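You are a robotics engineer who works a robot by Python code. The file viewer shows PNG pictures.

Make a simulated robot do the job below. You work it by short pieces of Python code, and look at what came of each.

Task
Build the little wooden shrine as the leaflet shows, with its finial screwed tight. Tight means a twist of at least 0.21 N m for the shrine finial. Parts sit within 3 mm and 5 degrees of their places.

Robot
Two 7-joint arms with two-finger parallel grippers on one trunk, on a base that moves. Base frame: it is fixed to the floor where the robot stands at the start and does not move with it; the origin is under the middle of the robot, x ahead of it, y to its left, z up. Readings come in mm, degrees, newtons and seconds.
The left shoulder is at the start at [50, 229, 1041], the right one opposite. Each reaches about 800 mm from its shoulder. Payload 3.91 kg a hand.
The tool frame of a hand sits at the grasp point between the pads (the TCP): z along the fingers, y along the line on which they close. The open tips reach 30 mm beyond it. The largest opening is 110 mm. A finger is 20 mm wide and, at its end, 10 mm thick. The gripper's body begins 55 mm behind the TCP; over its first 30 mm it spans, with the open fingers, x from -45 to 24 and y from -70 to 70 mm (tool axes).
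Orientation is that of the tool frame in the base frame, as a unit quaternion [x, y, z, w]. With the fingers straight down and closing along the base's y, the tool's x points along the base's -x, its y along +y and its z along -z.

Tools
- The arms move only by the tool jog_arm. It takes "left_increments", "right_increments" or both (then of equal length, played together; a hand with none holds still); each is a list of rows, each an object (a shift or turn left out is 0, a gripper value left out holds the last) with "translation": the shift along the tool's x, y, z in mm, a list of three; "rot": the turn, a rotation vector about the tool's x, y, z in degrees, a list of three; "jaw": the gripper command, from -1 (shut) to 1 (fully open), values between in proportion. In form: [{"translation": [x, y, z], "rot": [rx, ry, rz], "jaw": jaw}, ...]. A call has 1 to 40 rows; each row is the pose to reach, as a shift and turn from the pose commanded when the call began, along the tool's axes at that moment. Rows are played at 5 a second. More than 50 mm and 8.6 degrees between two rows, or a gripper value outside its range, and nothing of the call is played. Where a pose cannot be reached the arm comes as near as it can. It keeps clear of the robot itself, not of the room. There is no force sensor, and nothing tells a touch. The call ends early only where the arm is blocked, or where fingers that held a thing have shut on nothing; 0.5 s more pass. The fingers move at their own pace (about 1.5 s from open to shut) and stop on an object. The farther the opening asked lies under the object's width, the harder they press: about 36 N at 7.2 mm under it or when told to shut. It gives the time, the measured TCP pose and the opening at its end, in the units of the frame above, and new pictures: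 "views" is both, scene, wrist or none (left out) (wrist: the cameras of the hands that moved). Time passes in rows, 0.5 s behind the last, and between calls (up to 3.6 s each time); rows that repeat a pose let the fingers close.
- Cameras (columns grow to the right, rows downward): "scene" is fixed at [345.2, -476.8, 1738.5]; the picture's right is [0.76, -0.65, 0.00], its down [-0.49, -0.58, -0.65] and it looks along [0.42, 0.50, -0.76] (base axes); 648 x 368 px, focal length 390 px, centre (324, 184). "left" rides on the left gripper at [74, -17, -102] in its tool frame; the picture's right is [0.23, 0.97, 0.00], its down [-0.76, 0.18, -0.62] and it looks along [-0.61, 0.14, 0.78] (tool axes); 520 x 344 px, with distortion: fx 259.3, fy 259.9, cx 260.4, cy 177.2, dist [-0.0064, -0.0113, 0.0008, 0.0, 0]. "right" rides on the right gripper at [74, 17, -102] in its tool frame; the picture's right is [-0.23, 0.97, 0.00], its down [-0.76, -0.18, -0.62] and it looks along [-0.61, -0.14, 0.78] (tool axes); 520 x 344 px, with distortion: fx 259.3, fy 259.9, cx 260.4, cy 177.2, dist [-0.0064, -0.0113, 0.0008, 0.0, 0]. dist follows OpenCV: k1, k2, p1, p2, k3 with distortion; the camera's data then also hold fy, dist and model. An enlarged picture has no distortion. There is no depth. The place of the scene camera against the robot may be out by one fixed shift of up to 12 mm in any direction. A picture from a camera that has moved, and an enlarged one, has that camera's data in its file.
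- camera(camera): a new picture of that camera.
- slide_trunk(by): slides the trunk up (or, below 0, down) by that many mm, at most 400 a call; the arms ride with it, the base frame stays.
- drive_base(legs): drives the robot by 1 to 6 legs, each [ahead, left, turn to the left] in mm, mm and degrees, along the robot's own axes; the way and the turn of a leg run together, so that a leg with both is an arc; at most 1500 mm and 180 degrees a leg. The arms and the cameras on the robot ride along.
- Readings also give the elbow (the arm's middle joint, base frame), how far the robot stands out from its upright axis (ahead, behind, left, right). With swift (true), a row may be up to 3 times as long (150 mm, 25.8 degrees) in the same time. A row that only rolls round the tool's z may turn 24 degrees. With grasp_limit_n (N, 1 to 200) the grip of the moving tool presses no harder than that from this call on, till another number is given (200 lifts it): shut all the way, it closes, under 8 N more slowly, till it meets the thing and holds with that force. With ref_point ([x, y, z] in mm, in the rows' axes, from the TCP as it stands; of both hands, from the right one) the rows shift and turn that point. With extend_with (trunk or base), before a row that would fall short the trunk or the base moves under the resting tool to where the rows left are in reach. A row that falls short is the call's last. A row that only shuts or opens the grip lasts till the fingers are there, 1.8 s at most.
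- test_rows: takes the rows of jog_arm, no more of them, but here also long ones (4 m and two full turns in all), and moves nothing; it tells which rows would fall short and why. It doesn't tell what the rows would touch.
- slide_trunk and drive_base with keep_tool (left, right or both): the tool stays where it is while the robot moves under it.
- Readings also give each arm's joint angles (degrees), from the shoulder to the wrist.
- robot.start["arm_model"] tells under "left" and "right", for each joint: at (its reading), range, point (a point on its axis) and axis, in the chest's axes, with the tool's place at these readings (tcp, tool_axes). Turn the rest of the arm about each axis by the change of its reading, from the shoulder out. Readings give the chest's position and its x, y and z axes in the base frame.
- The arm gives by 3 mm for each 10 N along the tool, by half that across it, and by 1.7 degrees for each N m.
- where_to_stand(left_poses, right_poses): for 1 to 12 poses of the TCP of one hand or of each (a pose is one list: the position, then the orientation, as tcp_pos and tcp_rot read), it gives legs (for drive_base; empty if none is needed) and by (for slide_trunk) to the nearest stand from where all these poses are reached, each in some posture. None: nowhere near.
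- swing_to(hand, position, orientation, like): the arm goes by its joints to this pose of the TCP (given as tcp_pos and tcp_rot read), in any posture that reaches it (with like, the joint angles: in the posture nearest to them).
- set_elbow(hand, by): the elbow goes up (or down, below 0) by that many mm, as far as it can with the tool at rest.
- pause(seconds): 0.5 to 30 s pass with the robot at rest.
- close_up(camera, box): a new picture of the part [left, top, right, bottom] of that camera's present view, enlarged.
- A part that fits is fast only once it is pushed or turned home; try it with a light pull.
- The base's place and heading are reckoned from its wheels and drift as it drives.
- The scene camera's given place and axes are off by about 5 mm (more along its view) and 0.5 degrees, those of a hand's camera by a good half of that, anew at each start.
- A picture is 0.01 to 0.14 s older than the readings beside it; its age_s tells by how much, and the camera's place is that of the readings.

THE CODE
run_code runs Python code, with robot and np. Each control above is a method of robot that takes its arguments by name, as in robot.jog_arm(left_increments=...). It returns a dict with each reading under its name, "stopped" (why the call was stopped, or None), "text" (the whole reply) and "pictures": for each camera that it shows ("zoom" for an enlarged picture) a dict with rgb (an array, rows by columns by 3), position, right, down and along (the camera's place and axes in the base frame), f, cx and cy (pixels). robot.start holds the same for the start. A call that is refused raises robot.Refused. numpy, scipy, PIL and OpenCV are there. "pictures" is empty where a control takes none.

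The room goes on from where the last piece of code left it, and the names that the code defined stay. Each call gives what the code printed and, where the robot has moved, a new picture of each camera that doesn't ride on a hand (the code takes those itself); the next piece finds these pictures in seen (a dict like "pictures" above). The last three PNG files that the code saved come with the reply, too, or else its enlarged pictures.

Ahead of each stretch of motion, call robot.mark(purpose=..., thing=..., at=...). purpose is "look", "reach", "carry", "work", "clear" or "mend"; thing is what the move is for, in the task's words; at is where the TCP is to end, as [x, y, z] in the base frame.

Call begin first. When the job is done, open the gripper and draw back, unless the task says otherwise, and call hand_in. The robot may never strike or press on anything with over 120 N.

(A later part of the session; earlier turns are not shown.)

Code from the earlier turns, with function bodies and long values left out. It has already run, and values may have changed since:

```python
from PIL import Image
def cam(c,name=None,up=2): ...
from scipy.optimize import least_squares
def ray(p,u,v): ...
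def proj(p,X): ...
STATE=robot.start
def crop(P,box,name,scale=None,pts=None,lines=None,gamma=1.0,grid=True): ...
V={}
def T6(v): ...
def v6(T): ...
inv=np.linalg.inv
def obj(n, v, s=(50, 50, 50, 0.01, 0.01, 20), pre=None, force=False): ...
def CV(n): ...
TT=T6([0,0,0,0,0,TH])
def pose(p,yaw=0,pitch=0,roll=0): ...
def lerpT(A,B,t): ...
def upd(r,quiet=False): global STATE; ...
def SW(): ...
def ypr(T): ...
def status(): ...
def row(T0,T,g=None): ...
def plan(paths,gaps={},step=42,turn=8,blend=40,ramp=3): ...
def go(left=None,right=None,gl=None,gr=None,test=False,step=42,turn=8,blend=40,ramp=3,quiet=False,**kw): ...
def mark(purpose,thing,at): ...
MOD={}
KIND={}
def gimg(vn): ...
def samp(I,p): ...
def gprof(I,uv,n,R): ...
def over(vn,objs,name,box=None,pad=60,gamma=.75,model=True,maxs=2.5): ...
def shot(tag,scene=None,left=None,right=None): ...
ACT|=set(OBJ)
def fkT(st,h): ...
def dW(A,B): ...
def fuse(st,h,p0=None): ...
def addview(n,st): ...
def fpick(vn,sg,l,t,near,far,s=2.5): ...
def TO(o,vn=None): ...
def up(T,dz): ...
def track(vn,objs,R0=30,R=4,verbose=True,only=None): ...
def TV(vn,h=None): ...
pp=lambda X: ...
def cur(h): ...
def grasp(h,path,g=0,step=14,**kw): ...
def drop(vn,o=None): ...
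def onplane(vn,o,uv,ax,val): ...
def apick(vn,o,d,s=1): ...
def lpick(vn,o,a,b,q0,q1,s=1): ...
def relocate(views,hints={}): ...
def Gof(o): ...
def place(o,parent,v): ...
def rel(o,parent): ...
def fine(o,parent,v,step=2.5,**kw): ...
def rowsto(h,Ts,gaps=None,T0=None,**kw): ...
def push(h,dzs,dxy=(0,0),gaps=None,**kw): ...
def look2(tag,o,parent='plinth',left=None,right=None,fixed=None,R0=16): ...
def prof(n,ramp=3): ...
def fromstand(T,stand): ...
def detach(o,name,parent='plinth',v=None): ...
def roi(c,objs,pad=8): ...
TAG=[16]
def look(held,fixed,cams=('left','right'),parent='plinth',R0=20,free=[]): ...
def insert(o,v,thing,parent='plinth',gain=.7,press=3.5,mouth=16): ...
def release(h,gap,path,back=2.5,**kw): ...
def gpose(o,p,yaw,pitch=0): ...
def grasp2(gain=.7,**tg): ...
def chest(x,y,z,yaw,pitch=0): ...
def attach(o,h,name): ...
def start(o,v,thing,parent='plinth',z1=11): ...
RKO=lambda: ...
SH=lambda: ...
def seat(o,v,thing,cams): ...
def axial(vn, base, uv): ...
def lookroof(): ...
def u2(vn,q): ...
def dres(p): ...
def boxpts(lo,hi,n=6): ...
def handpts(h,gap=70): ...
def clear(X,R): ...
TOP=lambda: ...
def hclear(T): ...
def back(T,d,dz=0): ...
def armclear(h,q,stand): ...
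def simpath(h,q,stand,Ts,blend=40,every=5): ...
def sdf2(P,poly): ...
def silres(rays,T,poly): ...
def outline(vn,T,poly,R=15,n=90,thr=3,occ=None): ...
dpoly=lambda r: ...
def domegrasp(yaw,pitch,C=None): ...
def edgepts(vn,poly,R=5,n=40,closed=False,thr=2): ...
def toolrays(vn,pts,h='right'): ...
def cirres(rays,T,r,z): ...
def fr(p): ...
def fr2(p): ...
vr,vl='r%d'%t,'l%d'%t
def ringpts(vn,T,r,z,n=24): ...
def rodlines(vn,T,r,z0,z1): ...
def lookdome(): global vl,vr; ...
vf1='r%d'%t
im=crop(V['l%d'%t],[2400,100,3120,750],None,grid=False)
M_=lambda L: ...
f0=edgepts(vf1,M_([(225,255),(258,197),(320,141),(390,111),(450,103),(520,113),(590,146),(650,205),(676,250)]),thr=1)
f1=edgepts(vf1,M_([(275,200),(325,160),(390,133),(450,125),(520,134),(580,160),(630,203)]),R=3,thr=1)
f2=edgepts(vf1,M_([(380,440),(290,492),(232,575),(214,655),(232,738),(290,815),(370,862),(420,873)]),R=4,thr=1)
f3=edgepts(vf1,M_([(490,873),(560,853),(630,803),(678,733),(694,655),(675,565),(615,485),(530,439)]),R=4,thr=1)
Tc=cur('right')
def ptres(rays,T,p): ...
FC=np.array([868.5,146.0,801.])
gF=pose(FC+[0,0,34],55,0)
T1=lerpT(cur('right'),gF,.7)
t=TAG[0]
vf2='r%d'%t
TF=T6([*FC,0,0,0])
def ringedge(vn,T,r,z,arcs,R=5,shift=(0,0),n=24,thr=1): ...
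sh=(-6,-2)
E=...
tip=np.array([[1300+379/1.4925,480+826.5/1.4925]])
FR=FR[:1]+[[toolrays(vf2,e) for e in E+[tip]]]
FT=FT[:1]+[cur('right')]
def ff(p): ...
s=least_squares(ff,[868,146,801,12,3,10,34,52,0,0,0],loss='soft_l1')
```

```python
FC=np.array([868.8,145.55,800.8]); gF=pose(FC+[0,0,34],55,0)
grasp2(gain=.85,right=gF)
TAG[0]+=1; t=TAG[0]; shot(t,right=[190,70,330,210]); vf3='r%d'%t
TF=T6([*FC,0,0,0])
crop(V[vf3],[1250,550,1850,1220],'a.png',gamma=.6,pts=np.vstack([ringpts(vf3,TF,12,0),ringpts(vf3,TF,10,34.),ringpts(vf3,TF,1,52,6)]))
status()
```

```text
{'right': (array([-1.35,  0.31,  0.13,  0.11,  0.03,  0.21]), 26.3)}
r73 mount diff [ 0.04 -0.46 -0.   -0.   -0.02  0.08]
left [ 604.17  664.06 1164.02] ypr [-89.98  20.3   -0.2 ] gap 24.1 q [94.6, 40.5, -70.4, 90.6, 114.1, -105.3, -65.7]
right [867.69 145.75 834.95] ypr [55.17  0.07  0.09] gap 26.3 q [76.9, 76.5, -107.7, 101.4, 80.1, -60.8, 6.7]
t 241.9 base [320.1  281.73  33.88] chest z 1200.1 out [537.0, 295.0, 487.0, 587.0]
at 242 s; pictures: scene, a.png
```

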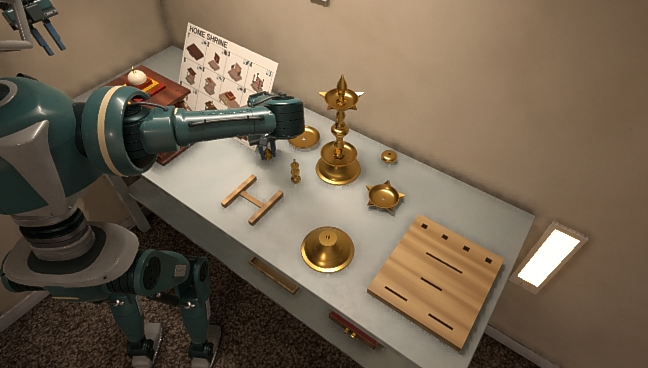

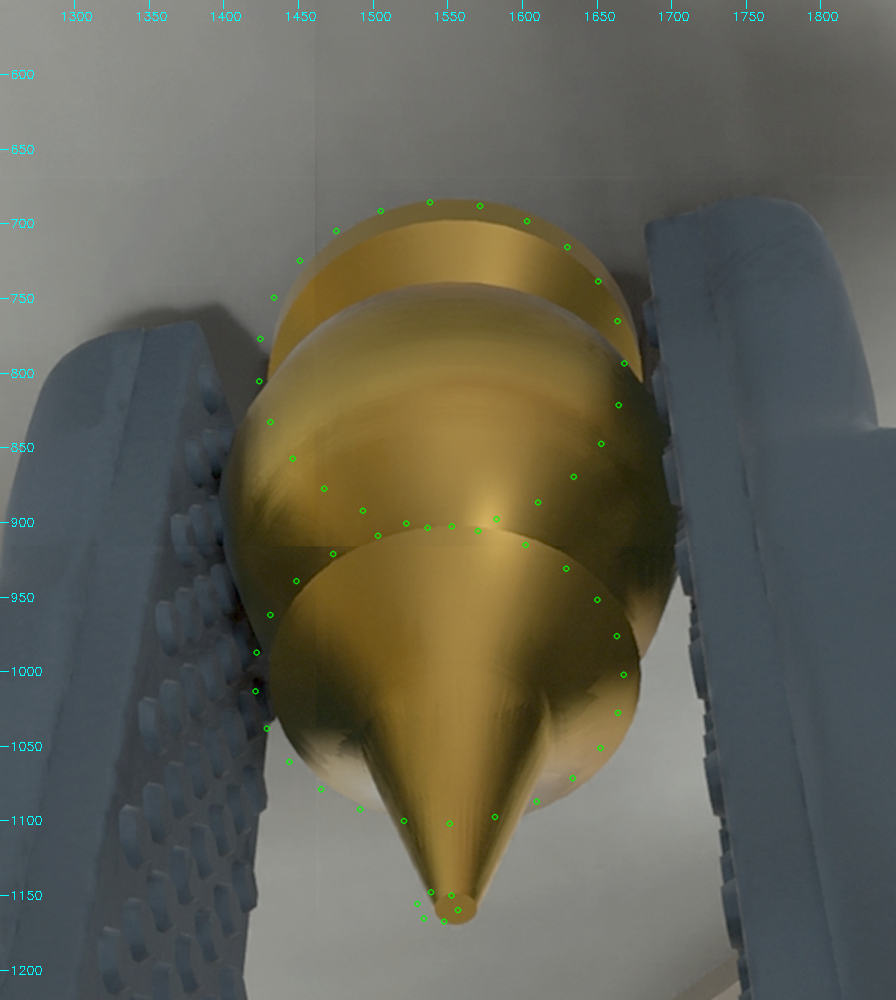

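```python
def fitfin(vn,G0,sh=(0,0),name='a.png',R=5,tipuv=None):
    Tc=TV(vn); G=G0.copy()
    for it in range(2):
        T=Tc@G; s_=sh if it==0 else (0,0); R_=R if it==0 else 3
        E=[ringedge(vn,T,12,0,[(-50,50)],R_,s_),ringedge(vn,T,12,3,[(-50,50)],R_,s_),ringedge(vn,T,10,34,[(-130,-10),(10,130)],R_,s_),ringedge(vn,T,1.05,52,[(100,260)],R_,s_,n=12)]
        Rs=[toolrays(vn,e) for e in E]
        def f(p):
            T=G0@T6([*p,0]); return np.r_[cirres(Rs[0],T,12,0)/.1,cirres(Rs[1],T,12,3)/.1,cirres(Rs[2],T,10,34)/.1,cirres(Rs[3],T,1.05,52)/.1,p[:3]/[2,2,ZSIG[0]],p[3:]/3]
        s=least_squares(f,np.zeros(5),loss='soft_l1'); G=G0@T6([*s.x,0])
    T=Tc@G
    if name:
        P_=np.vstack([ringpts(vn,T,12,0),ringpts(vn,T,10,34.),ringpts(vn,T,1,52,6)]); crop(V[vn],[1200,450,1900,1220],name,gamma=.6,pts=P_)
    print('fin fit',s.x.round(2),'rms',np.sqrt(np.mean(s.fun**2)).round(2),[len(e) for e in E],'base in tool',G[:3,3].round(2),'axis',np.degrees(G[:2,2]).round(2)); return G
ZSIG=[.3]
GF=inv(cur('right'))@T6([*FC,0,0,55.17])
GF=fitfin(vf3,GF,(10,0))
obj('finh',[0]*6,[1.2,1.2,.25,.6,.6,.6],('right',GF),True)
c=cur('right')
def finpose(z,yaw,xy=(0.1,-0.2)): return TO('roofA')@T6([xy[0],xy[1],z,0,0,yaw])@inv(GF)
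hov=finpose(81,262); print(hov[:3,3],ypr(hov))
path=[up(c,70),pose([850,190,1020],100,0),pose([810,310,1130],160,0),pose([760,420,1150],220,0),up(hov,25),hov]
bl=[30,60,60,50,20]
q=simpath('right',STATE['right_joint angles'],(320,282,33.9,1200),[c]+path,bl,8)
r=robot.test_rows(right_increments=[row(c,T) for T in path+[finpose(72,y) for y in (262,200,140,80,20,-40,-60)]]); print(r['text'])
go(right=path,blend=bl,test=True)
```

```text
fin fit [-0.32  1.01  0.71  0.03 -0.05] rms 0.32 [24, 24, 46, 12] base in tool [-0.11 -0.07 33.44] axis [-0.03  0.06]
[ 723.95  513.13 1112.79] [-97.71   0.12   0.05]
[868. 146. 835.] e0.0 [  77.   76. -108.  101.   80.  -61.    7.] hand [112. 221.  30.  37.  51. 188.] arm [ 89.  82. 213.] el [ 729.  -76. 1173.]
[868. 146. 867.] e0.0 [  80.   79. -106.  104.   81.  -66.    7.] hand [119. 221.  41.  48.  69. 188.] arm [ 91.  97. 218.] el [ 721.  -86. 1181.]
[866. 150. 910.] e0.0 [  85.   81. -103.  108.   84.  -73.    3.] hand [125. 221.  56.  78. 104. 187.] arm [101. 118. 227.] el [ 714.  -94. 1189.]
[861. 161. 945.] e0.0 [  88.   81. -100.  111.   86.  -79.   -7.] hand [129. 224.  48. 113. 127. 184.] arm [115. 136. 232.] el [ 714.  -94. 1195.]
[855. 178. 986.] e0.0 [ 93.  80. -97. 113.  89. -85. -20.] hand [126. 234.  52. 156. 158. 179.] arm [133. 160. 240.] el [ 719.  -89. 1201.]
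[ 836.  233. 1059.] e0.0 [100.  71. -92. 114.  96. -95. -45.] hand [178. 252. 106. 253. 222. 143.] arm [131. 221. 234.] el [ 747.  -53. 1219.]
[ 827.  260. 1084.] e0.0 [102.  66. -90. 112.  99. -98. -54.] hand [211. 263. 131. 295. 253. 116.] arm [132. 245. 230.] el [ 760.  -30. 1229.]
[ 803.  323. 1127.] e0.0 [ 104.   54.  -86.  108.  103. -102.  -78.] hand [307. 262. 189. 352. 322.  82.] arm [149. 276. 228.] el [ 782.   30. 1251.]
[ 783.  368. 1141.] e0.0 [ 104.   45.  -84.  104.  104. -103.  -97.] hand [357. 275. 213. 384. 369.  44.] arm [170. 262. 223.] el [ 791.   76. 1260.]
[ 772.  393. 1145.] e0.0 [ 104.   40.  -83.  102.  104. -103. -107.] hand [386. 285. 217. 403. 392.  42.] arm [184. 253. 220.] el [ 793.  102. 1263.]
[ 742.  466. 1144.] e0.0 [ 102.   26.  -82.   93.  102. -103. -138.] hand [463. 338. 229. 458. 467.  41.] arm [232. 244. 202.] el [ 788.  177. 1264.]
[ 733.  489. 1141.] e0.0 [ 102.   22.  -82.   89.  101. -102. -148.] hand [493. 353. 234. 477. 493.  38.] arm [250. 246. 195.] el [ 783.  200. 1263.]
[ 725.  510. 1134.] e0.0 [ 101.   18.  -82.   86.  100. -102. -157.] hand [522. 362. 237. 494. 517.  31.] arm [266. 249. 184.] el [ 777.  221. 1260.]
[ 724.  513. 1120.] e0.0 [ 100.   18.  -83.   87.   99. -101. -158.] hand [524. 363. 231. 489. 515.  17.] arm [264. 244. 173.] el [ 777.  223. 1253.]
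[ 724.  513. 1113.] e0.0 [  99.   18.  -83.   87.   98. -100. -158.] hand [523. 363. 227. 485. 513.  10.] arm [261. 241. 168.] el [ 778.  223. 1249.]
every row is in reach
32 rows: right hand would fall short: row 26, 27, 28 (row 26: joint 3, 7 at its end (1 is at the shoulder); short by 1.0 mm and 20.0 degrees; another posture of the arm reaches the last pose; with extend_with the robot looks for a place from which the rows are in reach)
at 242 s; pictures: scene, a.png
```

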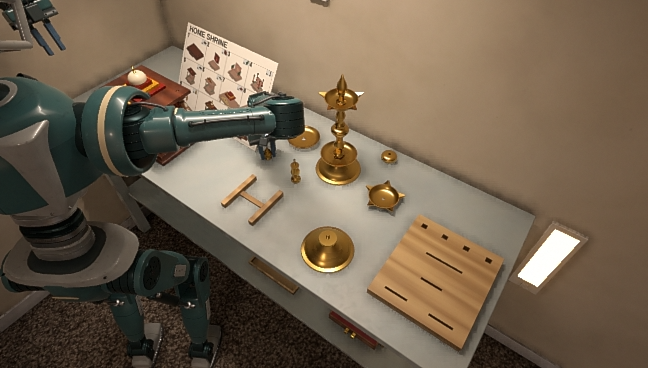

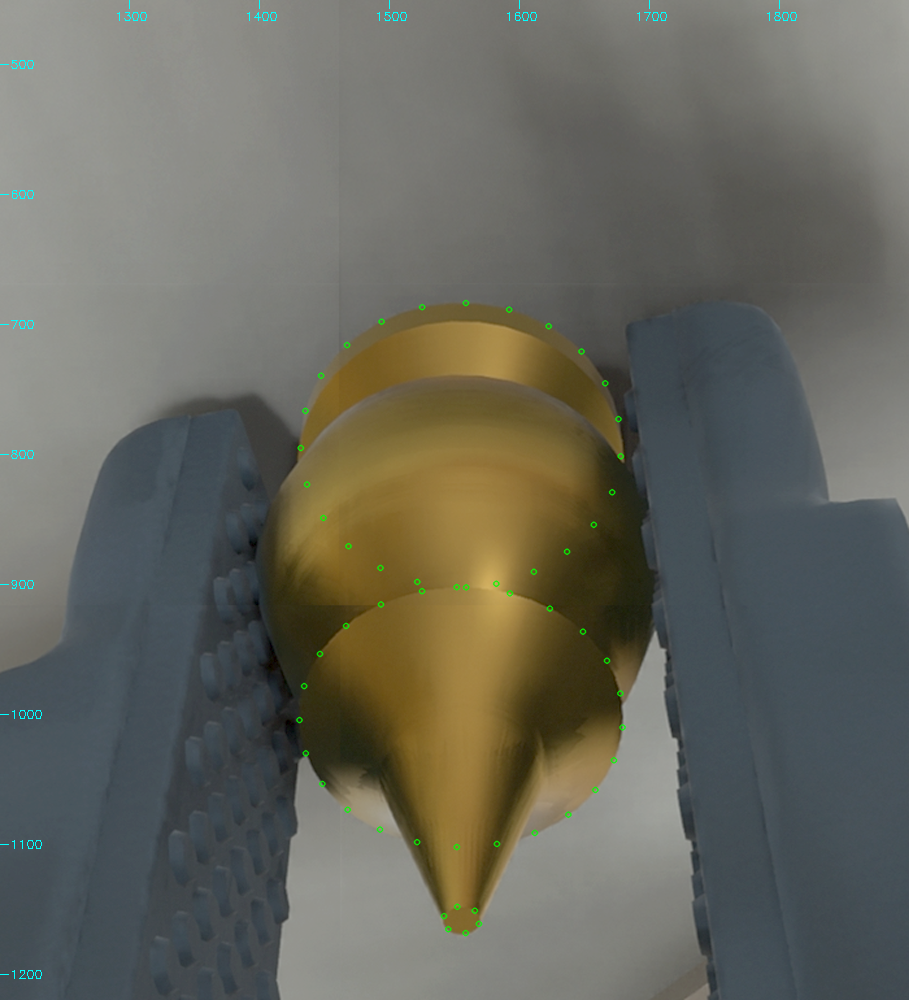

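```python
def tr(path,bl,**kw):
    rows,ps=plan({'right':path},{},42,8,bl,3); r=robot.test_rows(**rows,**kw); return len(rows['right_increments']),r['text'][:230]
for yend in (262,250,240,220,180,120):
    hov=finpose(81,yend); f=lambda u:55+(yend-55)*u
    path=[up(c,70),pose([850,190,1020],f(.22),0),pose([810,310,1130],f(.5),0),pose([760,420,1150],f(.8),0),up(hov,25),hov]
    print(yend,tr(path,bl))
r=robot.test_rows(right_increments=[row(c,up(c,5))]); print(r.keys())
```

```text
262 (32, 'right hand would fall short: row 26, 27, 28 (row 26: joint 3, 7 at its end (1 is at the shoulder); short by 1.0 mm and 20.0 degrees; another posture of the arm reaches the last pose; with extend_with the robot looks for a place fr')
250 (31, 'right hand would fall short: row 26, 27, 28, 29, 30, 31 (row 26: joint 3, 7 at its end (1 is at the shoulder); short by 2.0 mm and 23.0 degrees; another posture of the arm reaches the last pose; with extend_with the robot looks fo')
240 (29, 'right hand would fall short: row 26, 27, 28, 29 (row 26: joint 3, 7 at its end (1 is at the shoulder); short by 2.0 mm and 21.0 degrees; another posture of the arm reaches the last pose; with extend_with the robot looks for a plac')
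220 (27, 'every row is in reach')
180 (22, 'every row is in reach')
120 (19, 'every row is in reach')
dict_keys(['stopped', 'text', 'every row is in reach', 'pictures'])
at 242 s; pictures: scene
```

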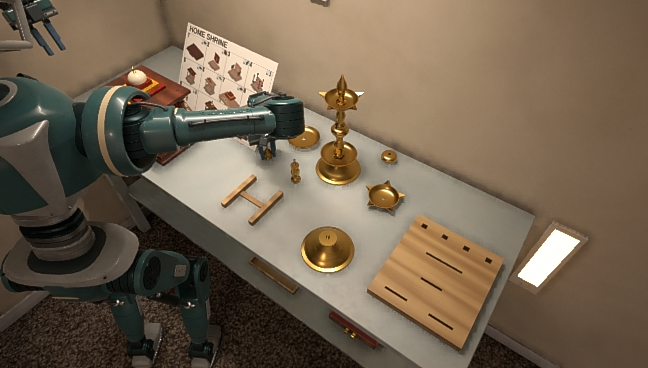

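```python
mark('carry','finial',finpose(72,240))
upd(robot.slide_trunk(by=78))
c=cur('right'); bl=[60,60,50,20]
for yend in (262,250,240,230,220):
    hov=finpose(81,yend); f=lambda u:55+(yend-55)*u
    path=[pose([850,190,1020],f(.22),0),pose([810,310,1130],f(.5),0),pose([760,420,1150],f(.8),0),up(hov,25),hov]
    print(yend,tr(path,bl))
cam('left','a.png')
```

```text
left [ 605.2   664.39 1240.44] ypr [-89.97  20.31  -0.21] gap 24.1 q [94.6, 40.5, -70.5, 90.6, 114.1, -105.2, -65.7]
right [868.66 145.84 912.24] ypr [55.24 -0.04  0.15] gap 26.3 q [79.3, 76.3, -110.6, 101.5, 80.5, -60.3, 6.8]
t 243.4 base [320.1  281.73  33.88] chest z 1276.7 out [538.0, 295.0, 487.0, 588.0]
262 (31, 'right hand would fall short: row 25, 26, 27, 28, 29, 30, 31 (row 25: joint 3, 7 at its end (1 is at the shoulder); short by 2.0 mm and 26.0 degrees; another posture of the arm reaches the last pose; with extend_with the robot look')
250 (29, 'right hand would fall short: row 25, 26, 27, 28, 29 (row 25: joint 3, 7 at its end (1 is at the shoulder); short by 2.0 mm and 21.0 degrees; another posture of the arm reaches the last pose; with extend_with the robot looks for a ')
240 (28, 'right hand would fall short: row 25, 26, 27, 28 (row 25: joint 3, 7 at its end (1 is at the shoulder); short by 2.0 mm and 26.0 degrees; another posture of the arm reaches the last pose; with extend_with the robot looks for a plac')
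230 (27, 'every row is in reach')
220 (26, 'every row is in reach')
at 243 s; pictures: scene, a.png
```

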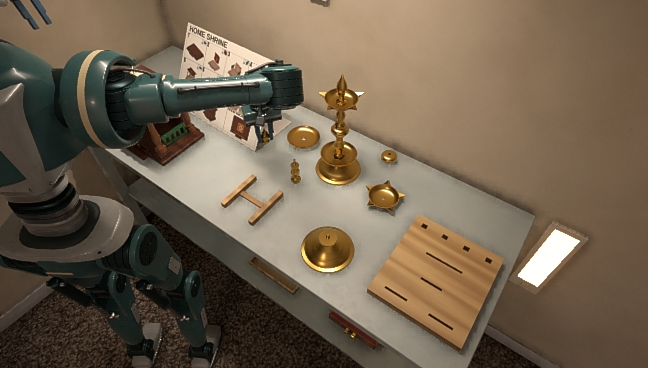

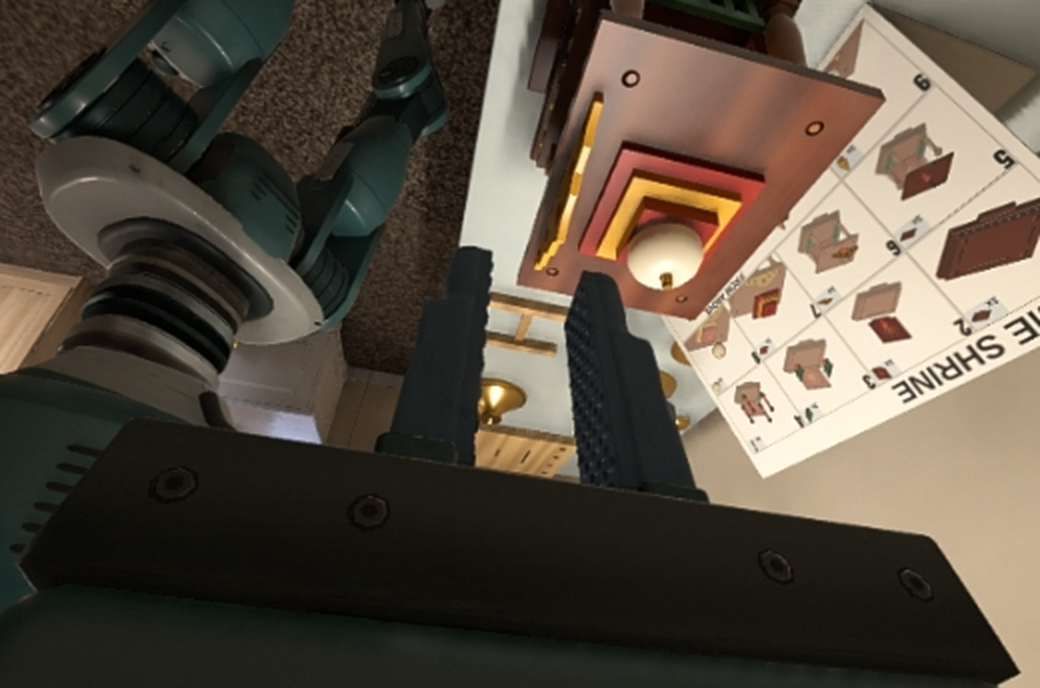

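```python
def mkpath(yend):
    hov=finpose(82,yend); f=lambda u:55+(yend-55)*u
    return [pose([850,190,1020],f(.22),0),pose([810,310,1130],f(.5),0),pose([760,420,1150],f(.8),0),up(hov,25),hov]
for yend in (180,215):
    path=mkpath(yend); rows,ps=plan({'right':path},{},42,8,bl,3); rr=rows['right_increments']
    for ys in ([230],[240],[250],[260],[270],[120,30,-40],[120,30,-55],[120,30,-70],[120,30,-40,-90],[120,30,-40,-110]):
        r=robot.test_rows(right_increments=rr+[row(c,path[-1]@T6([0,0,0,0,0,yend-y])) for y in ys]); print(yend,len(rr),ys,r['text'][:170])
```

```text
180 21 [230] every row is in reach
180 21 [240] right hand would fall short: row 22 (row 22: joint 3, 7 at its end (1 is at the shoulder); short by 1.0 mm and 26.0 degrees; another posture of the arm reaches the last p
180 21 [250] right hand would fall short: row 22 (row 22: joint 3, 7 at its end (1 is at the shoulder); short by 1.0 mm and 16.0 degrees; another posture of the arm reaches the last p
180 21 [260] right hand would fall short: row 22 (row 22: joint 3, 7 at its end (1 is at the shoulder); short by 1.0 mm and 6.0 degrees; another posture of the arm reaches the last po
180 21 [270] every row is in reach
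180 21 [120, 30, -40] every row is in reach
180 21 [120, 30, -55] every row is in reach
180 21 [120, 30, -70] every row is in reach
180 21 [120, 30, -40, -90] every row is in reach
180 21 [120, 30, -40, -110] right hand would fall short: row 25 (row 25: joint 3, 7 at its end (1 is at the shoulder); short by 1.0 mm and 16.0 degrees; another posture of the arm reaches the last p
215 25 [230] every row is in reach
215 25 [240] right hand would fall short: row 26 (row 26: joint 3, 7 at its end (1 is at the shoulder); short by 1.0 mm and 26.0 degrees; another posture of the arm reaches the last p
215 25 [250] right hand would fall short: row 26 (row 26: joint 3, 7 at its end (1 is at the shoulder); short by 1.0 mm and 16.0 degrees; another posture of the arm reaches the last p
215 25 [260] right hand would fall short: row 26 (row 26: joint 3, 7 at its end (1 is at the shoulder); short by 1.0 mm and 6.0 degrees; another posture of the arm reaches the last po
215 25 [270] every row is in reach
215 25 [120, 30, -40] every row is in reach
215 25 [120, 30, -55] every row is in reach
215 25 [120, 30, -70] every row is in reach
215 25 [120, 30, -40, -90] every row is in reach
215 25 [120, 30, -40, -110] right hand would fall short: row 29 (row 29: joint 3, 7 at its end (1 is at the shoulder); short by 1.0 mm and 16.0 degrees; another posture of the arm reaches the last p
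at 243 s; pictures: scene
```

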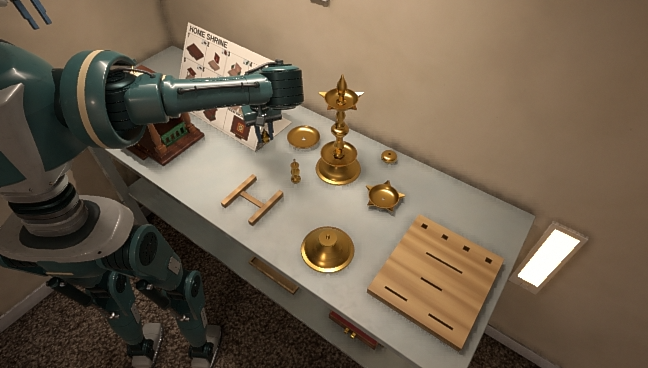

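```python
def unwrap(rr):
    p=np.zeros(3)
    for r_ in rr:
        v=np.array(r_['rot'],float); n=np.linalg.norm(v)
        if n>1e-6: v=min((v*(1+k*360/n) for k in (-1,0,1)),key=lambda w:np.linalg.norm(w-p))
        r_['rot']=[float(x) for x in v]; p=v
    return rr
path=mkpath(262); rows,ps=plan({'right':path},{},42,8,bl,3); rr=unwrap(rows['right_increments'])
print(len(rr),robot.test_rows(right_increments=rr)['text']); print(np.round([r_['rot'] for r_ in rr][-10:],2))
for ys in ([270],[280],[180,100,20,-60],[180,100,20,-70]):
    r=robot.test_rows(right_increments=unwrap([dict(x) for x in rr]+[row(c,path[-1]@T6([0,0,0,0,0,262-y])) for y in ys])); print(ys,r['text'][:170])
q=simpath('right',STATE['right_joint angles'],(320,282,33.9,1277),[c]+path,bl,8)
```

```text
31 every row is in reach
[[   0.08    0.21 -161.07]
 [   0.05    0.23 -168.85]
 [   0.02    0.26 -176.63]
 [  -0.02    0.3  -184.41]
 [  -0.07    0.34 -192.19]
 [  -0.13    0.38 -199.97]
 [  -0.17    0.41 -205.52]
 [  -0.19    0.42 -207.05]
 [  -0.19    0.42 -207.05]
 [  -0.19    0.42 -207.05]]
[270] every row is in reach
[280] every row is in reach
[180, 100, 20, -60] every row is in reach
[180, 100, 20, -70] every row is in reach
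[869. 146. 912.] e0.0 [  79.   76. -110.  101.   81.  -61.    7.] hand [120. 220.  57.  78. 101. 188.] arm [108. 118. 232.] el [ 730.  -74. 1253.]
[861. 164. 956.] e0.0 [  84.   77. -108.  107.   82.  -68.   -9.] hand [127. 225.  47. 123. 132. 183.] arm [134. 141. 235.] el [ 727.  -79. 1262.]
[ 846.  202. 1026.] e0.0 [  92.   75. -104.  113.   86.  -79.  -33.] hand [142. 240.  77. 204. 187. 177.] arm [173. 190. 242.] el [ 735.  -71. 1276.]
[ 831.  247. 1072.] e0.0 [  97.   69. -101.  114.   90.  -85.  -49.] hand [193. 259. 118. 274. 237. 128.] arm [175. 233. 231.] el [ 754.  -43. 1288.]
[ 818.  285. 1105.] e0.0 [100.  62. -98. 113.  94. -89. -62.] hand [247. 260. 153. 322. 281. 105.] arm [175. 266. 230.] el [ 770.  -12. 1301.]
[ 786.  364. 1140.] e0.0 [101.  48. -94. 109.  98. -92. -94.] hand [351. 274. 213. 381. 365.  46.] arm [201. 299. 223.] el [ 792.   63. 1319.]
[ 781.  373. 1141.] e0.0 [101.  46. -94. 108.  99. -92. -98.] hand [362. 276. 214. 387. 373.  43.] arm [205. 297. 222.] el [ 793.   73. 1320.]
[ 757.  429. 1147.] e0.0 [ 100.   35.  -92.  102.   99.  -92. -123.] hand [421. 308. 223. 431. 429.  44.] arm [242. 285. 220.] el [ 796.  132. 1323.]
[ 738.  477. 1143.] e0.0 [  99.   26.  -91.   96.   98.  -92. -142.] hand [478. 348. 231. 467. 480.  40.] arm [270. 281. 214.] el [ 791.  182. 1321.]
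[ 729.  501. 1140.] e0.0 [  98.   21.  -91.   92.   98.  -92. -152.] hand [510. 358. 237. 488. 508.  37.] arm [287. 283. 210.] el [ 785.  206. 1318.]
[ 724.  513. 1127.] e0.0 [  97.   19.  -92.   90.   96.  -91. -157.] hand [525. 363. 234. 493. 518.  23.] arm [291. 280. 198.] el [ 782.  219. 1311.]
[ 724.  513. 1116.] e0.0 [  96.   19.  -92.   90.   95.  -90. -157.] hand [523. 363. 229. 487. 514.  13.] arm [288. 276. 189.] el [ 782.  219. 1306.]
[ 724.  513. 1114.] e0.0 [  96.   19.  -92.   90.   95.  -90. -157.] hand [523. 363. 228. 485. 513.  11.] arm [287. 275. 187.] el [ 782.  219. 1305.]
at 243 s; pictures: scene
```

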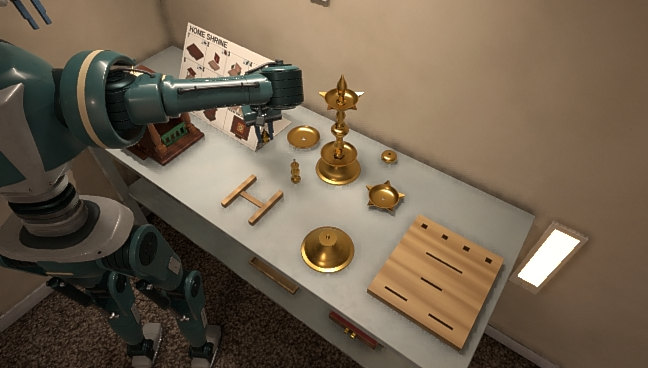

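```python
mark('carry','finial',finpose(72,262))
upd(robot.jog_arm(right_increments=rr))
print(dW(cur('right'),path[-1]))
cam('right','a.png'); cam('left','b.png')
```

```text
left [ 605.17  664.6  1242.42] ypr [-89.95  20.34  -0.2 ] gap 24.1 q [94.5, 40.5, -70.3, 90.5, 114.1, -105.3, -65.7]
right [ 724.31  513.22 1112.83] ypr [-97.73   0.25   0.09] gap 26.3 q [94.6, 19.2, -91.4, 90.8, 94.3, -90.3, -156.8]
t 249.9 base [320.1  281.73  33.88] chest z 1277.5 out [550.0, 295.0, 487.0, 369.0]
[ 0.37  0.09 -0.95 -0.13 -0.03 -0.02]
at 250 s; pictures: scene, a.png, b.png
```

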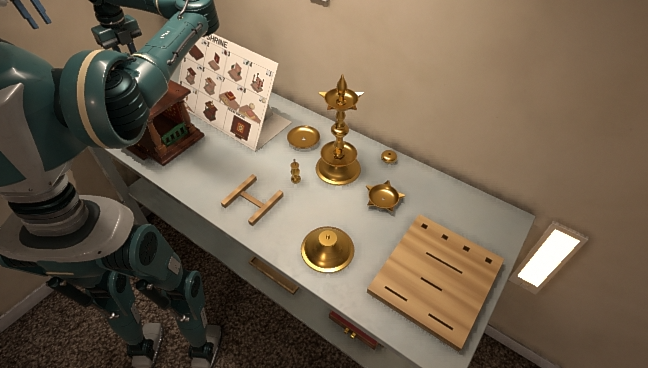

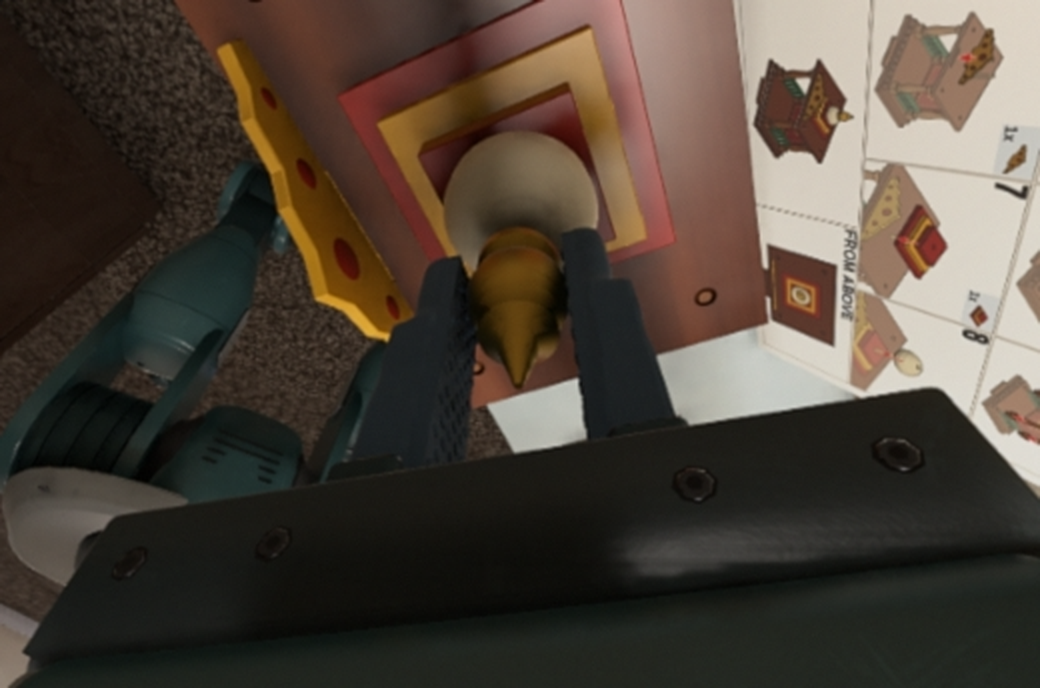

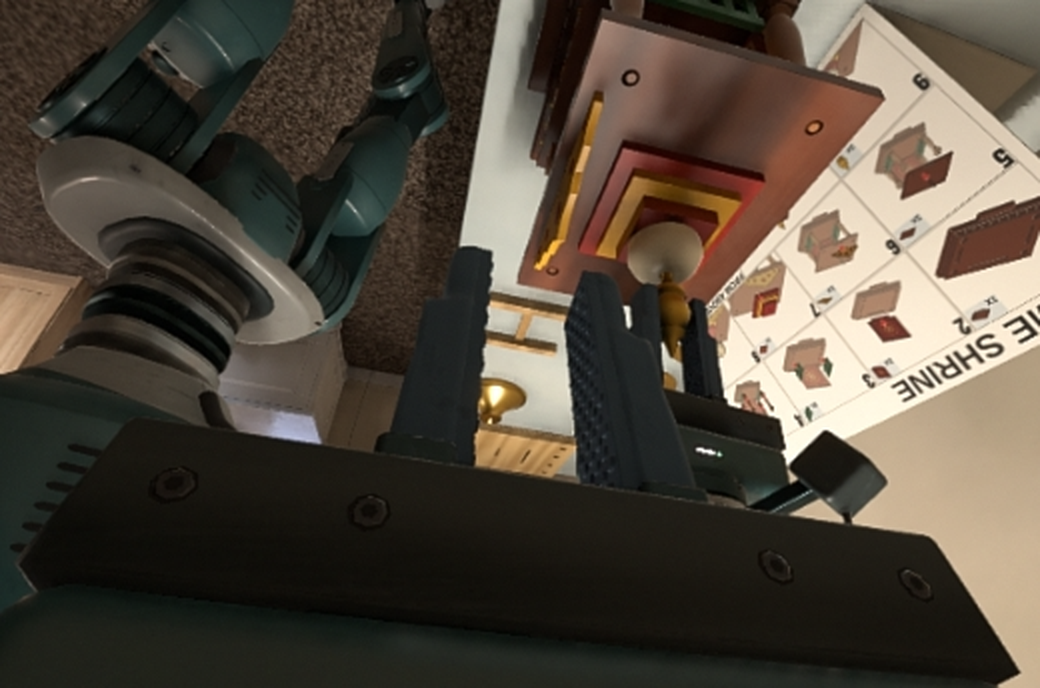

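```python
def frel():
    r=v6(inv(TO('roofA'))@cur('right')@GF); return r
def lookfin(pics=True,free=False,fit=True):
    global vr,vl,GF
    TAG[0]+=1; t=TAG[0]; shot(t,right=[40,0,480,230],left=[250,0,470,200]); vr,vl='r%d'%t,'l%d'%t
    track(vr,['roofA','tierA'],20); track(vl,['roofA','tierA','crestA','plinth'],20)
    if fit: GF=fitfin(vr,GF,name='a.png' if pics else None)
    T=cur('right')@GF; print('finial rel roof',frel())
    if pics:
        over(vr,['roofA','tierA'],'b.png')
        crop(V[vl],[1820,620,2220,1120],'c.png',gamma=.6,pts=np.vstack([ringpts(vl,T,12,0),ringpts(vl,T,10,34),ringpts(vl,T,.01,52,1)]),lines=rodlines(vl,TO('roofA'),4,64,74))
lookfin()
```

```text
l74 mount diff [ 0.34 -0.13 -0.04 -0.08 -0.03 -0.02]
r74 mount diff [ 0.18 -0.16  0.02 -0.05  0.03  0.02]
r74 shift [12. -2.] {'roofA': 6, 'tierA': 10}
l74 shift [6. 4.] {'roofA': 9, 'tierA': 10, 'crestA': 29, 'plinth': 2}
fin fit [-0.02  0.02  0.    0.03  0.02] rms 0.22 [24, 24, 46, 12] base in tool [-0.09 -0.05 33.44] axis [-0.05  0.03]
finial rel roof [ -0.67   0.31  80.94   0.06  -0.19 -98.12]
b.png box [470, -43, 2367, 1277]
at 250 s; pictures: a.png, b.png, c.png
```

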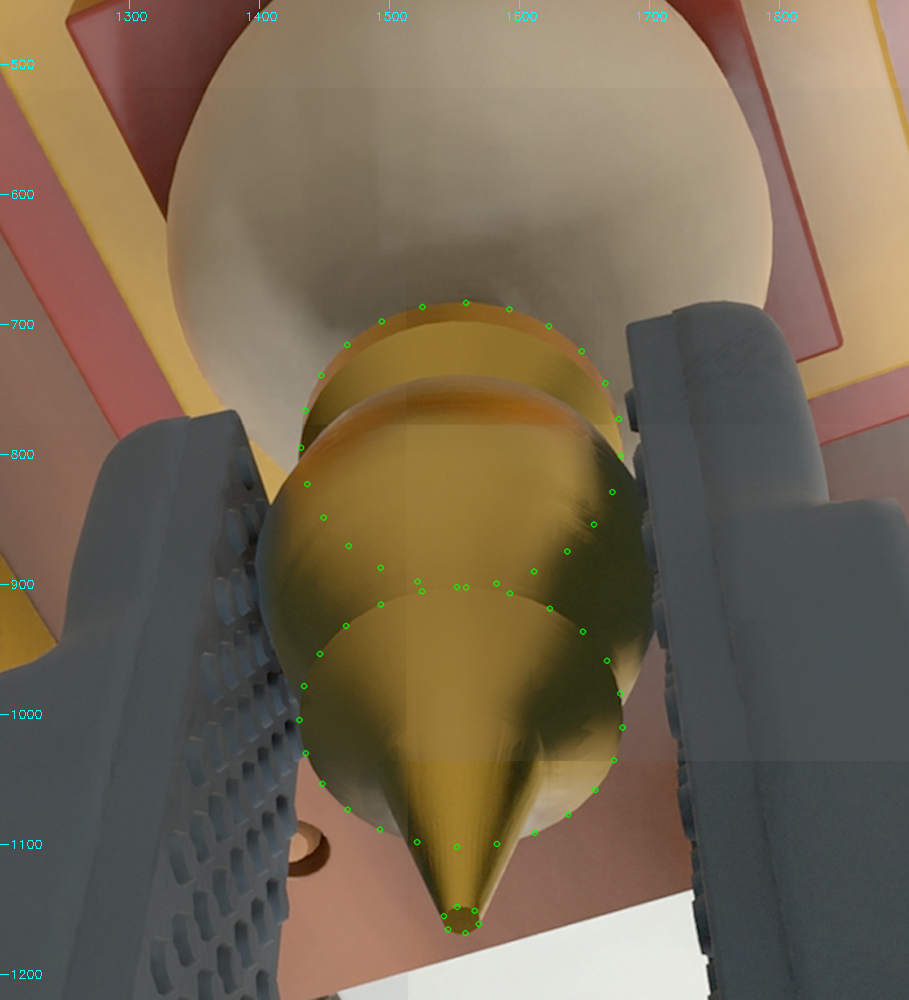

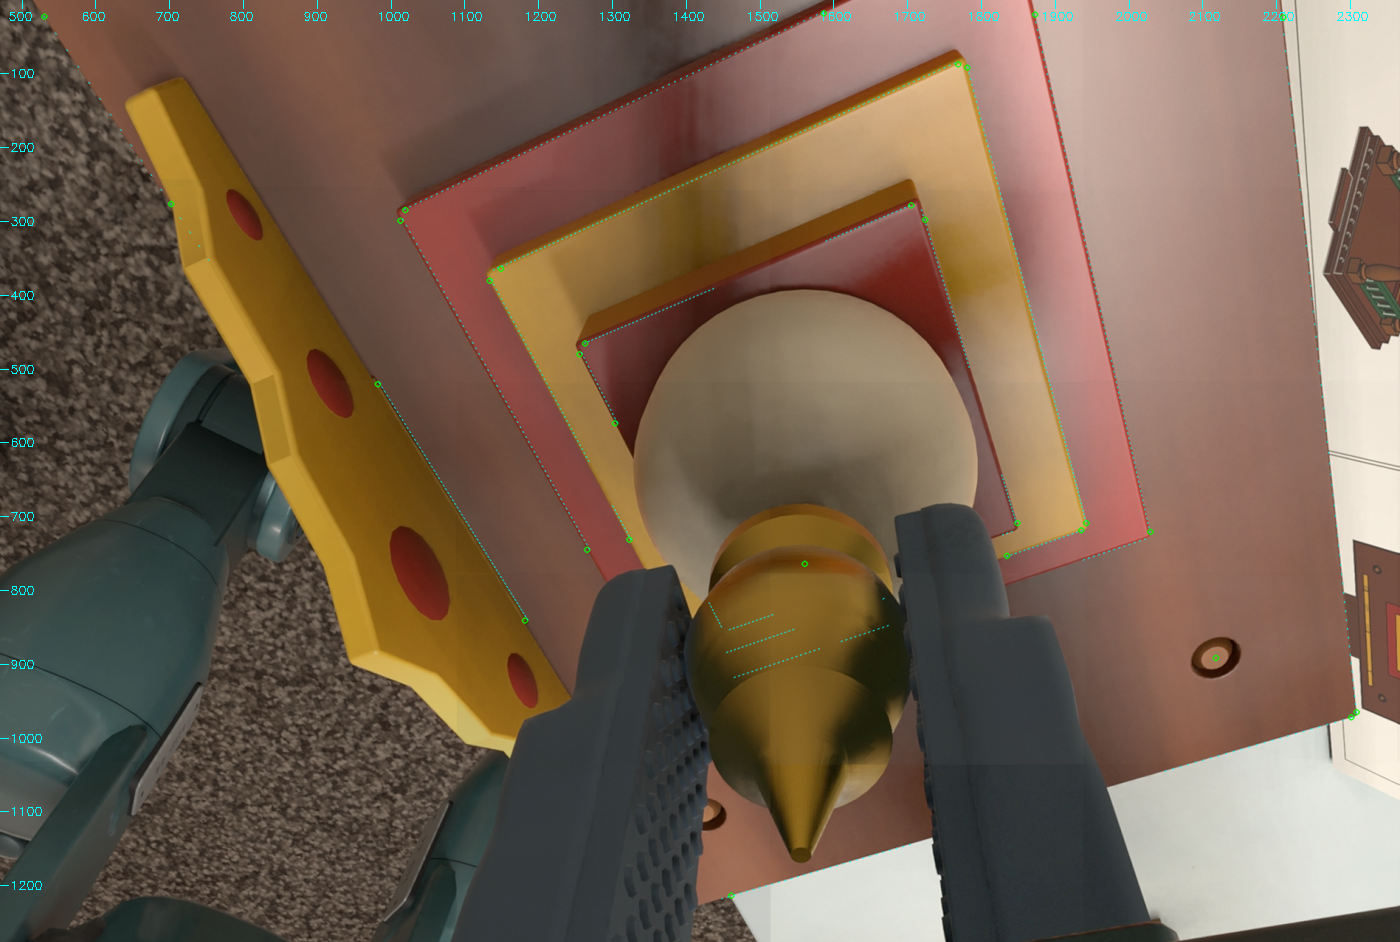

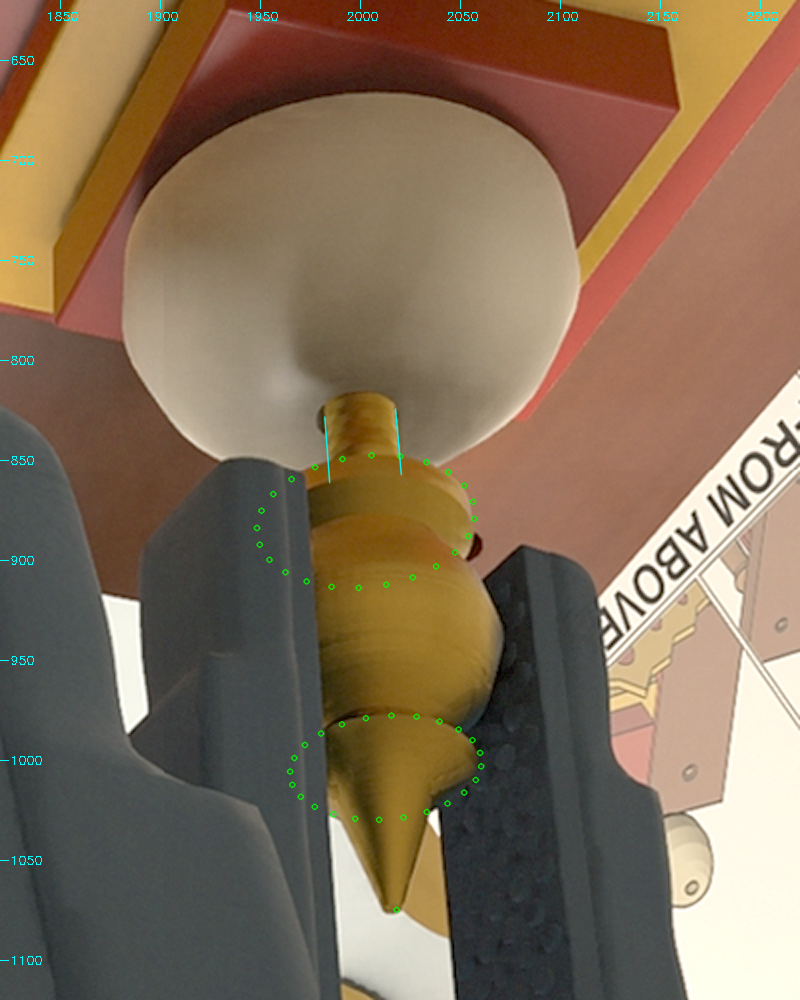

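```python
mark('carry','finial',finpose(72,262))
push('right',[-1.5,-3.5,-5.5,-7,-8.5,-9.7,-10.7],dxy=(.45,-.15))
lookfin()
```

```text
miss right [ 1.63 -0.24  1.05  0.09  0.01  0.01] gap 26.3 t 251.4
l75 mount diff [ 0.35 -0.12 -0.02 -0.08 -0.02 -0.02]
r75 mount diff [ 0.08 -0.13  0.25  0.04  0.04 -0.1 ]
r75 shift [4. 2.] {'roofA': 6, 'tierA': 9}
l75 shift [6. 4.] {'roofA': 10, 'tierA': 10, 'crestA': 29, 'plinth': 2}
fin fit [-0.02 -0.    0.03 -0.   -0.01] rms 0.22 [24, 24, 46, 12] base in tool [-0.07 -0.05 33.41] axis [-0.04  0.03]
finial rel roof [  0.94   0.32  70.8   -0.06  -0.14 -98.23]
b.png box [397, -44, 2384, 1267]
at 251 s; pictures: scene, a.png, b.png, c.png
```

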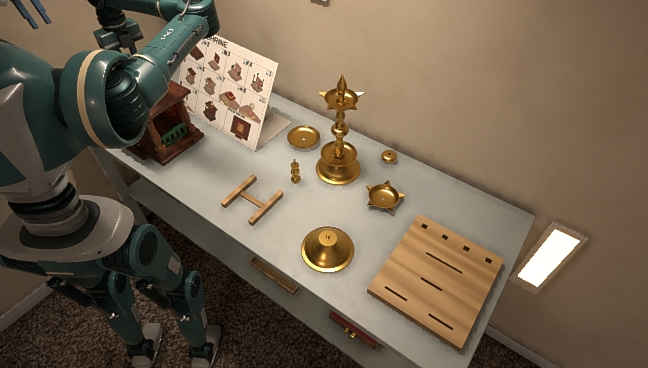

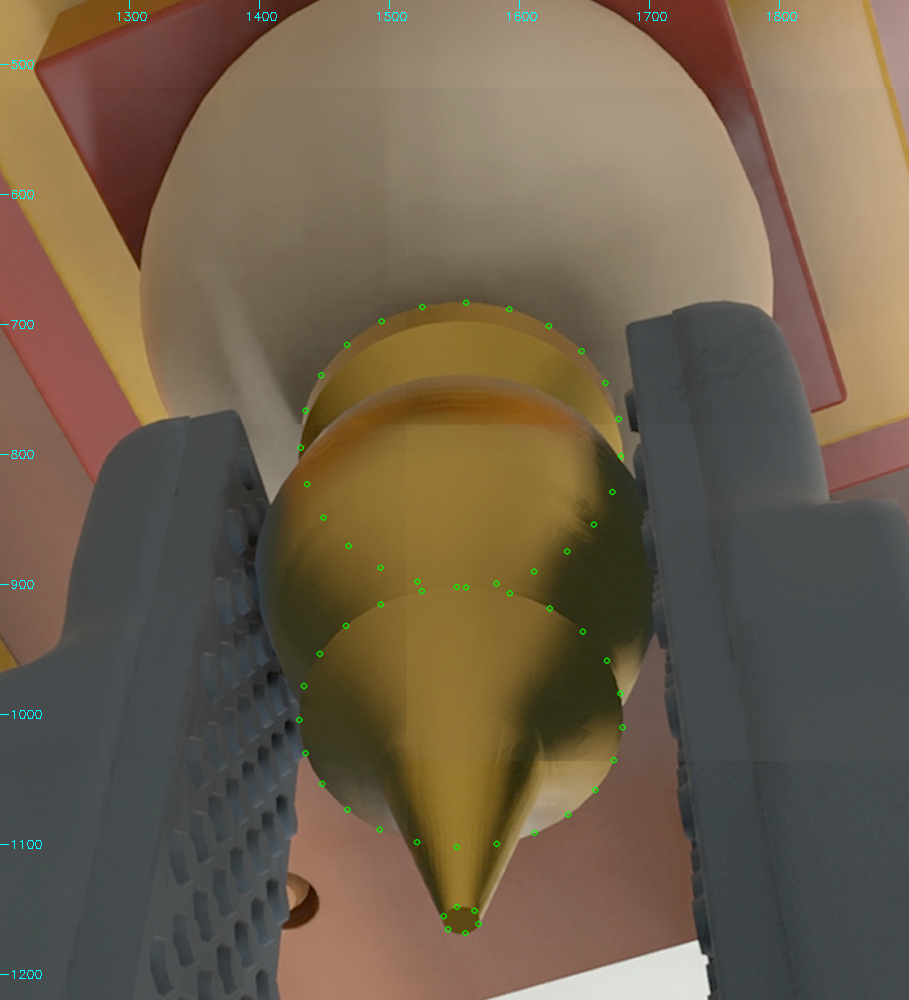

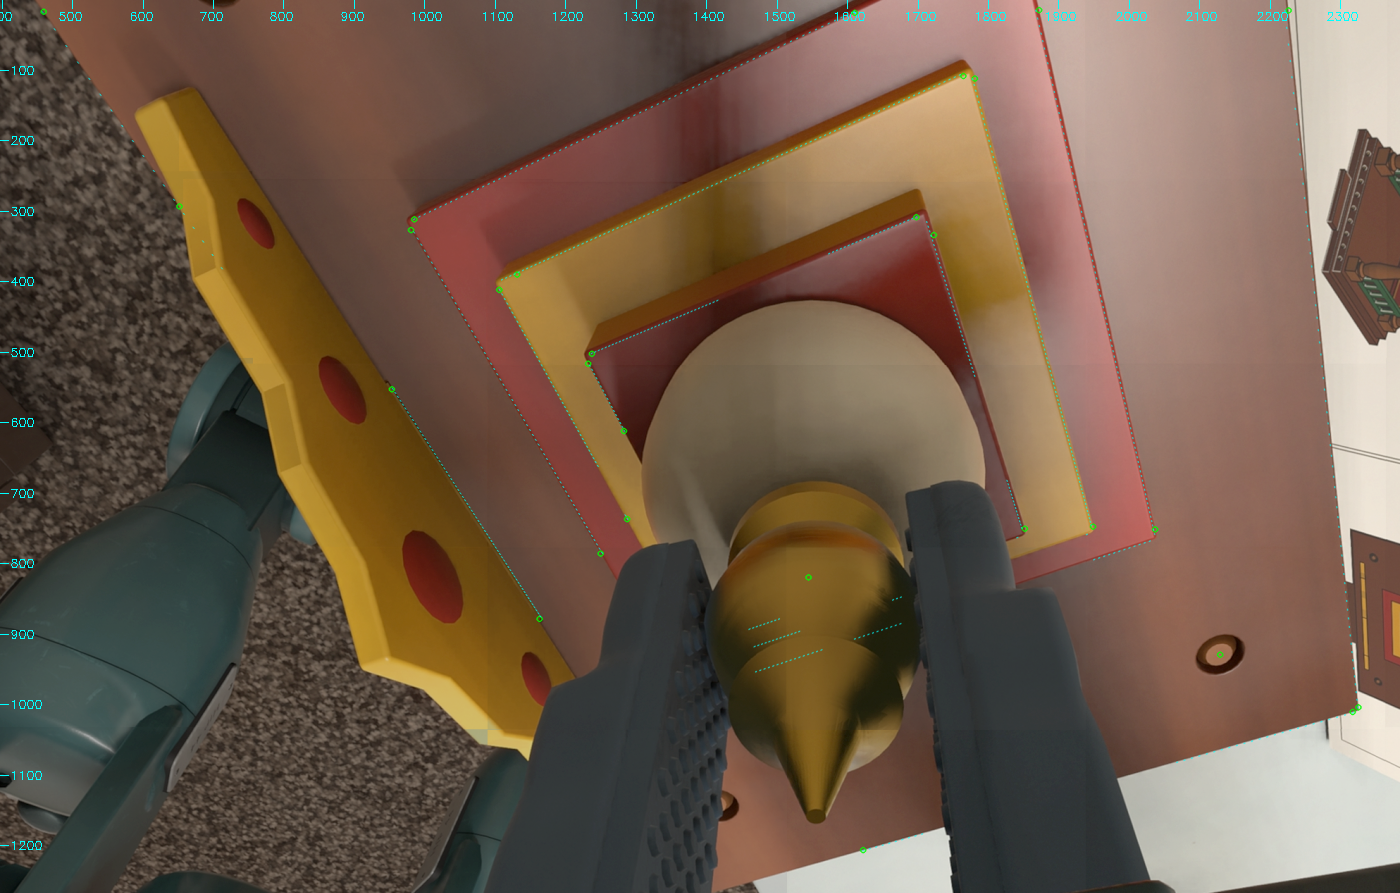

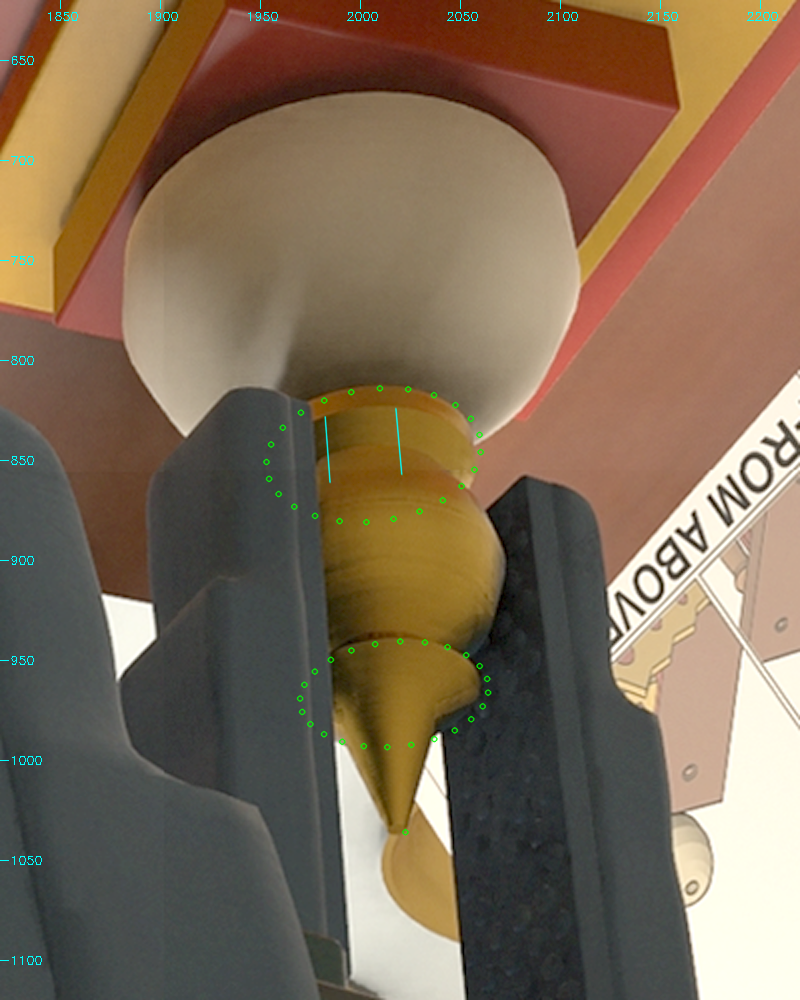

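```python
KIND['finh']='fin'; MOD['fin']={'e':[],'b':[('-15,-15,-1','15,15,36'),('-6,-6,36','6,6,53')],'s':.1,'c':[]}; ACT.add('finh')
MOD['dome']['b']=[('-28,-13,.5','28,13,21'),('-13,-28,.5','13,28,21'),('-22,-22,.5','22,22,27')]
MOD['roof']['c']=MOD['roof']['c'][:4]
def leftfin(vn,T0):
    T=T0.copy()
    for R_ in (5,3):
        E=[ringedge(vn,T,12,0,[(-30,30)],R_),ringedge(vn,T,10,34,[(-30,30)],R_)]
    return E
lookfin()
print('kin', (inv(TT)@SW()@fuse(STATE,'right'))[:3,3])
```

```text
l76 mount diff [ 0.35 -0.12 -0.02 -0.08 -0.02 -0.02]
r76 mount diff [ 0.08 -0.13  0.25  0.04  0.04 -0.1 ]
r76 shift [4. 2.] {'roofA': 5, 'tierA': 10}
l76 shift [6. 4.] {'roofA': 9, 'tierA': 11, 'crestA': 29, 'plinth': 2}
fin fit [ 0.01 -0.02 -0.03 -0.03  0.02] rms 0.23 [24, 24, 46, 12] base in tool [-0.07 -0.07 33.44] axis [-0.06  0.06]
finial rel roof [  0.88   0.31  70.9   -0.05  -0.1  -98.25]
b.png box [398, -44, 2383, 1257]
kin [ 725.24  513.36 1103.07]
at 251 s; pictures: a.png, b.png, c.png
```

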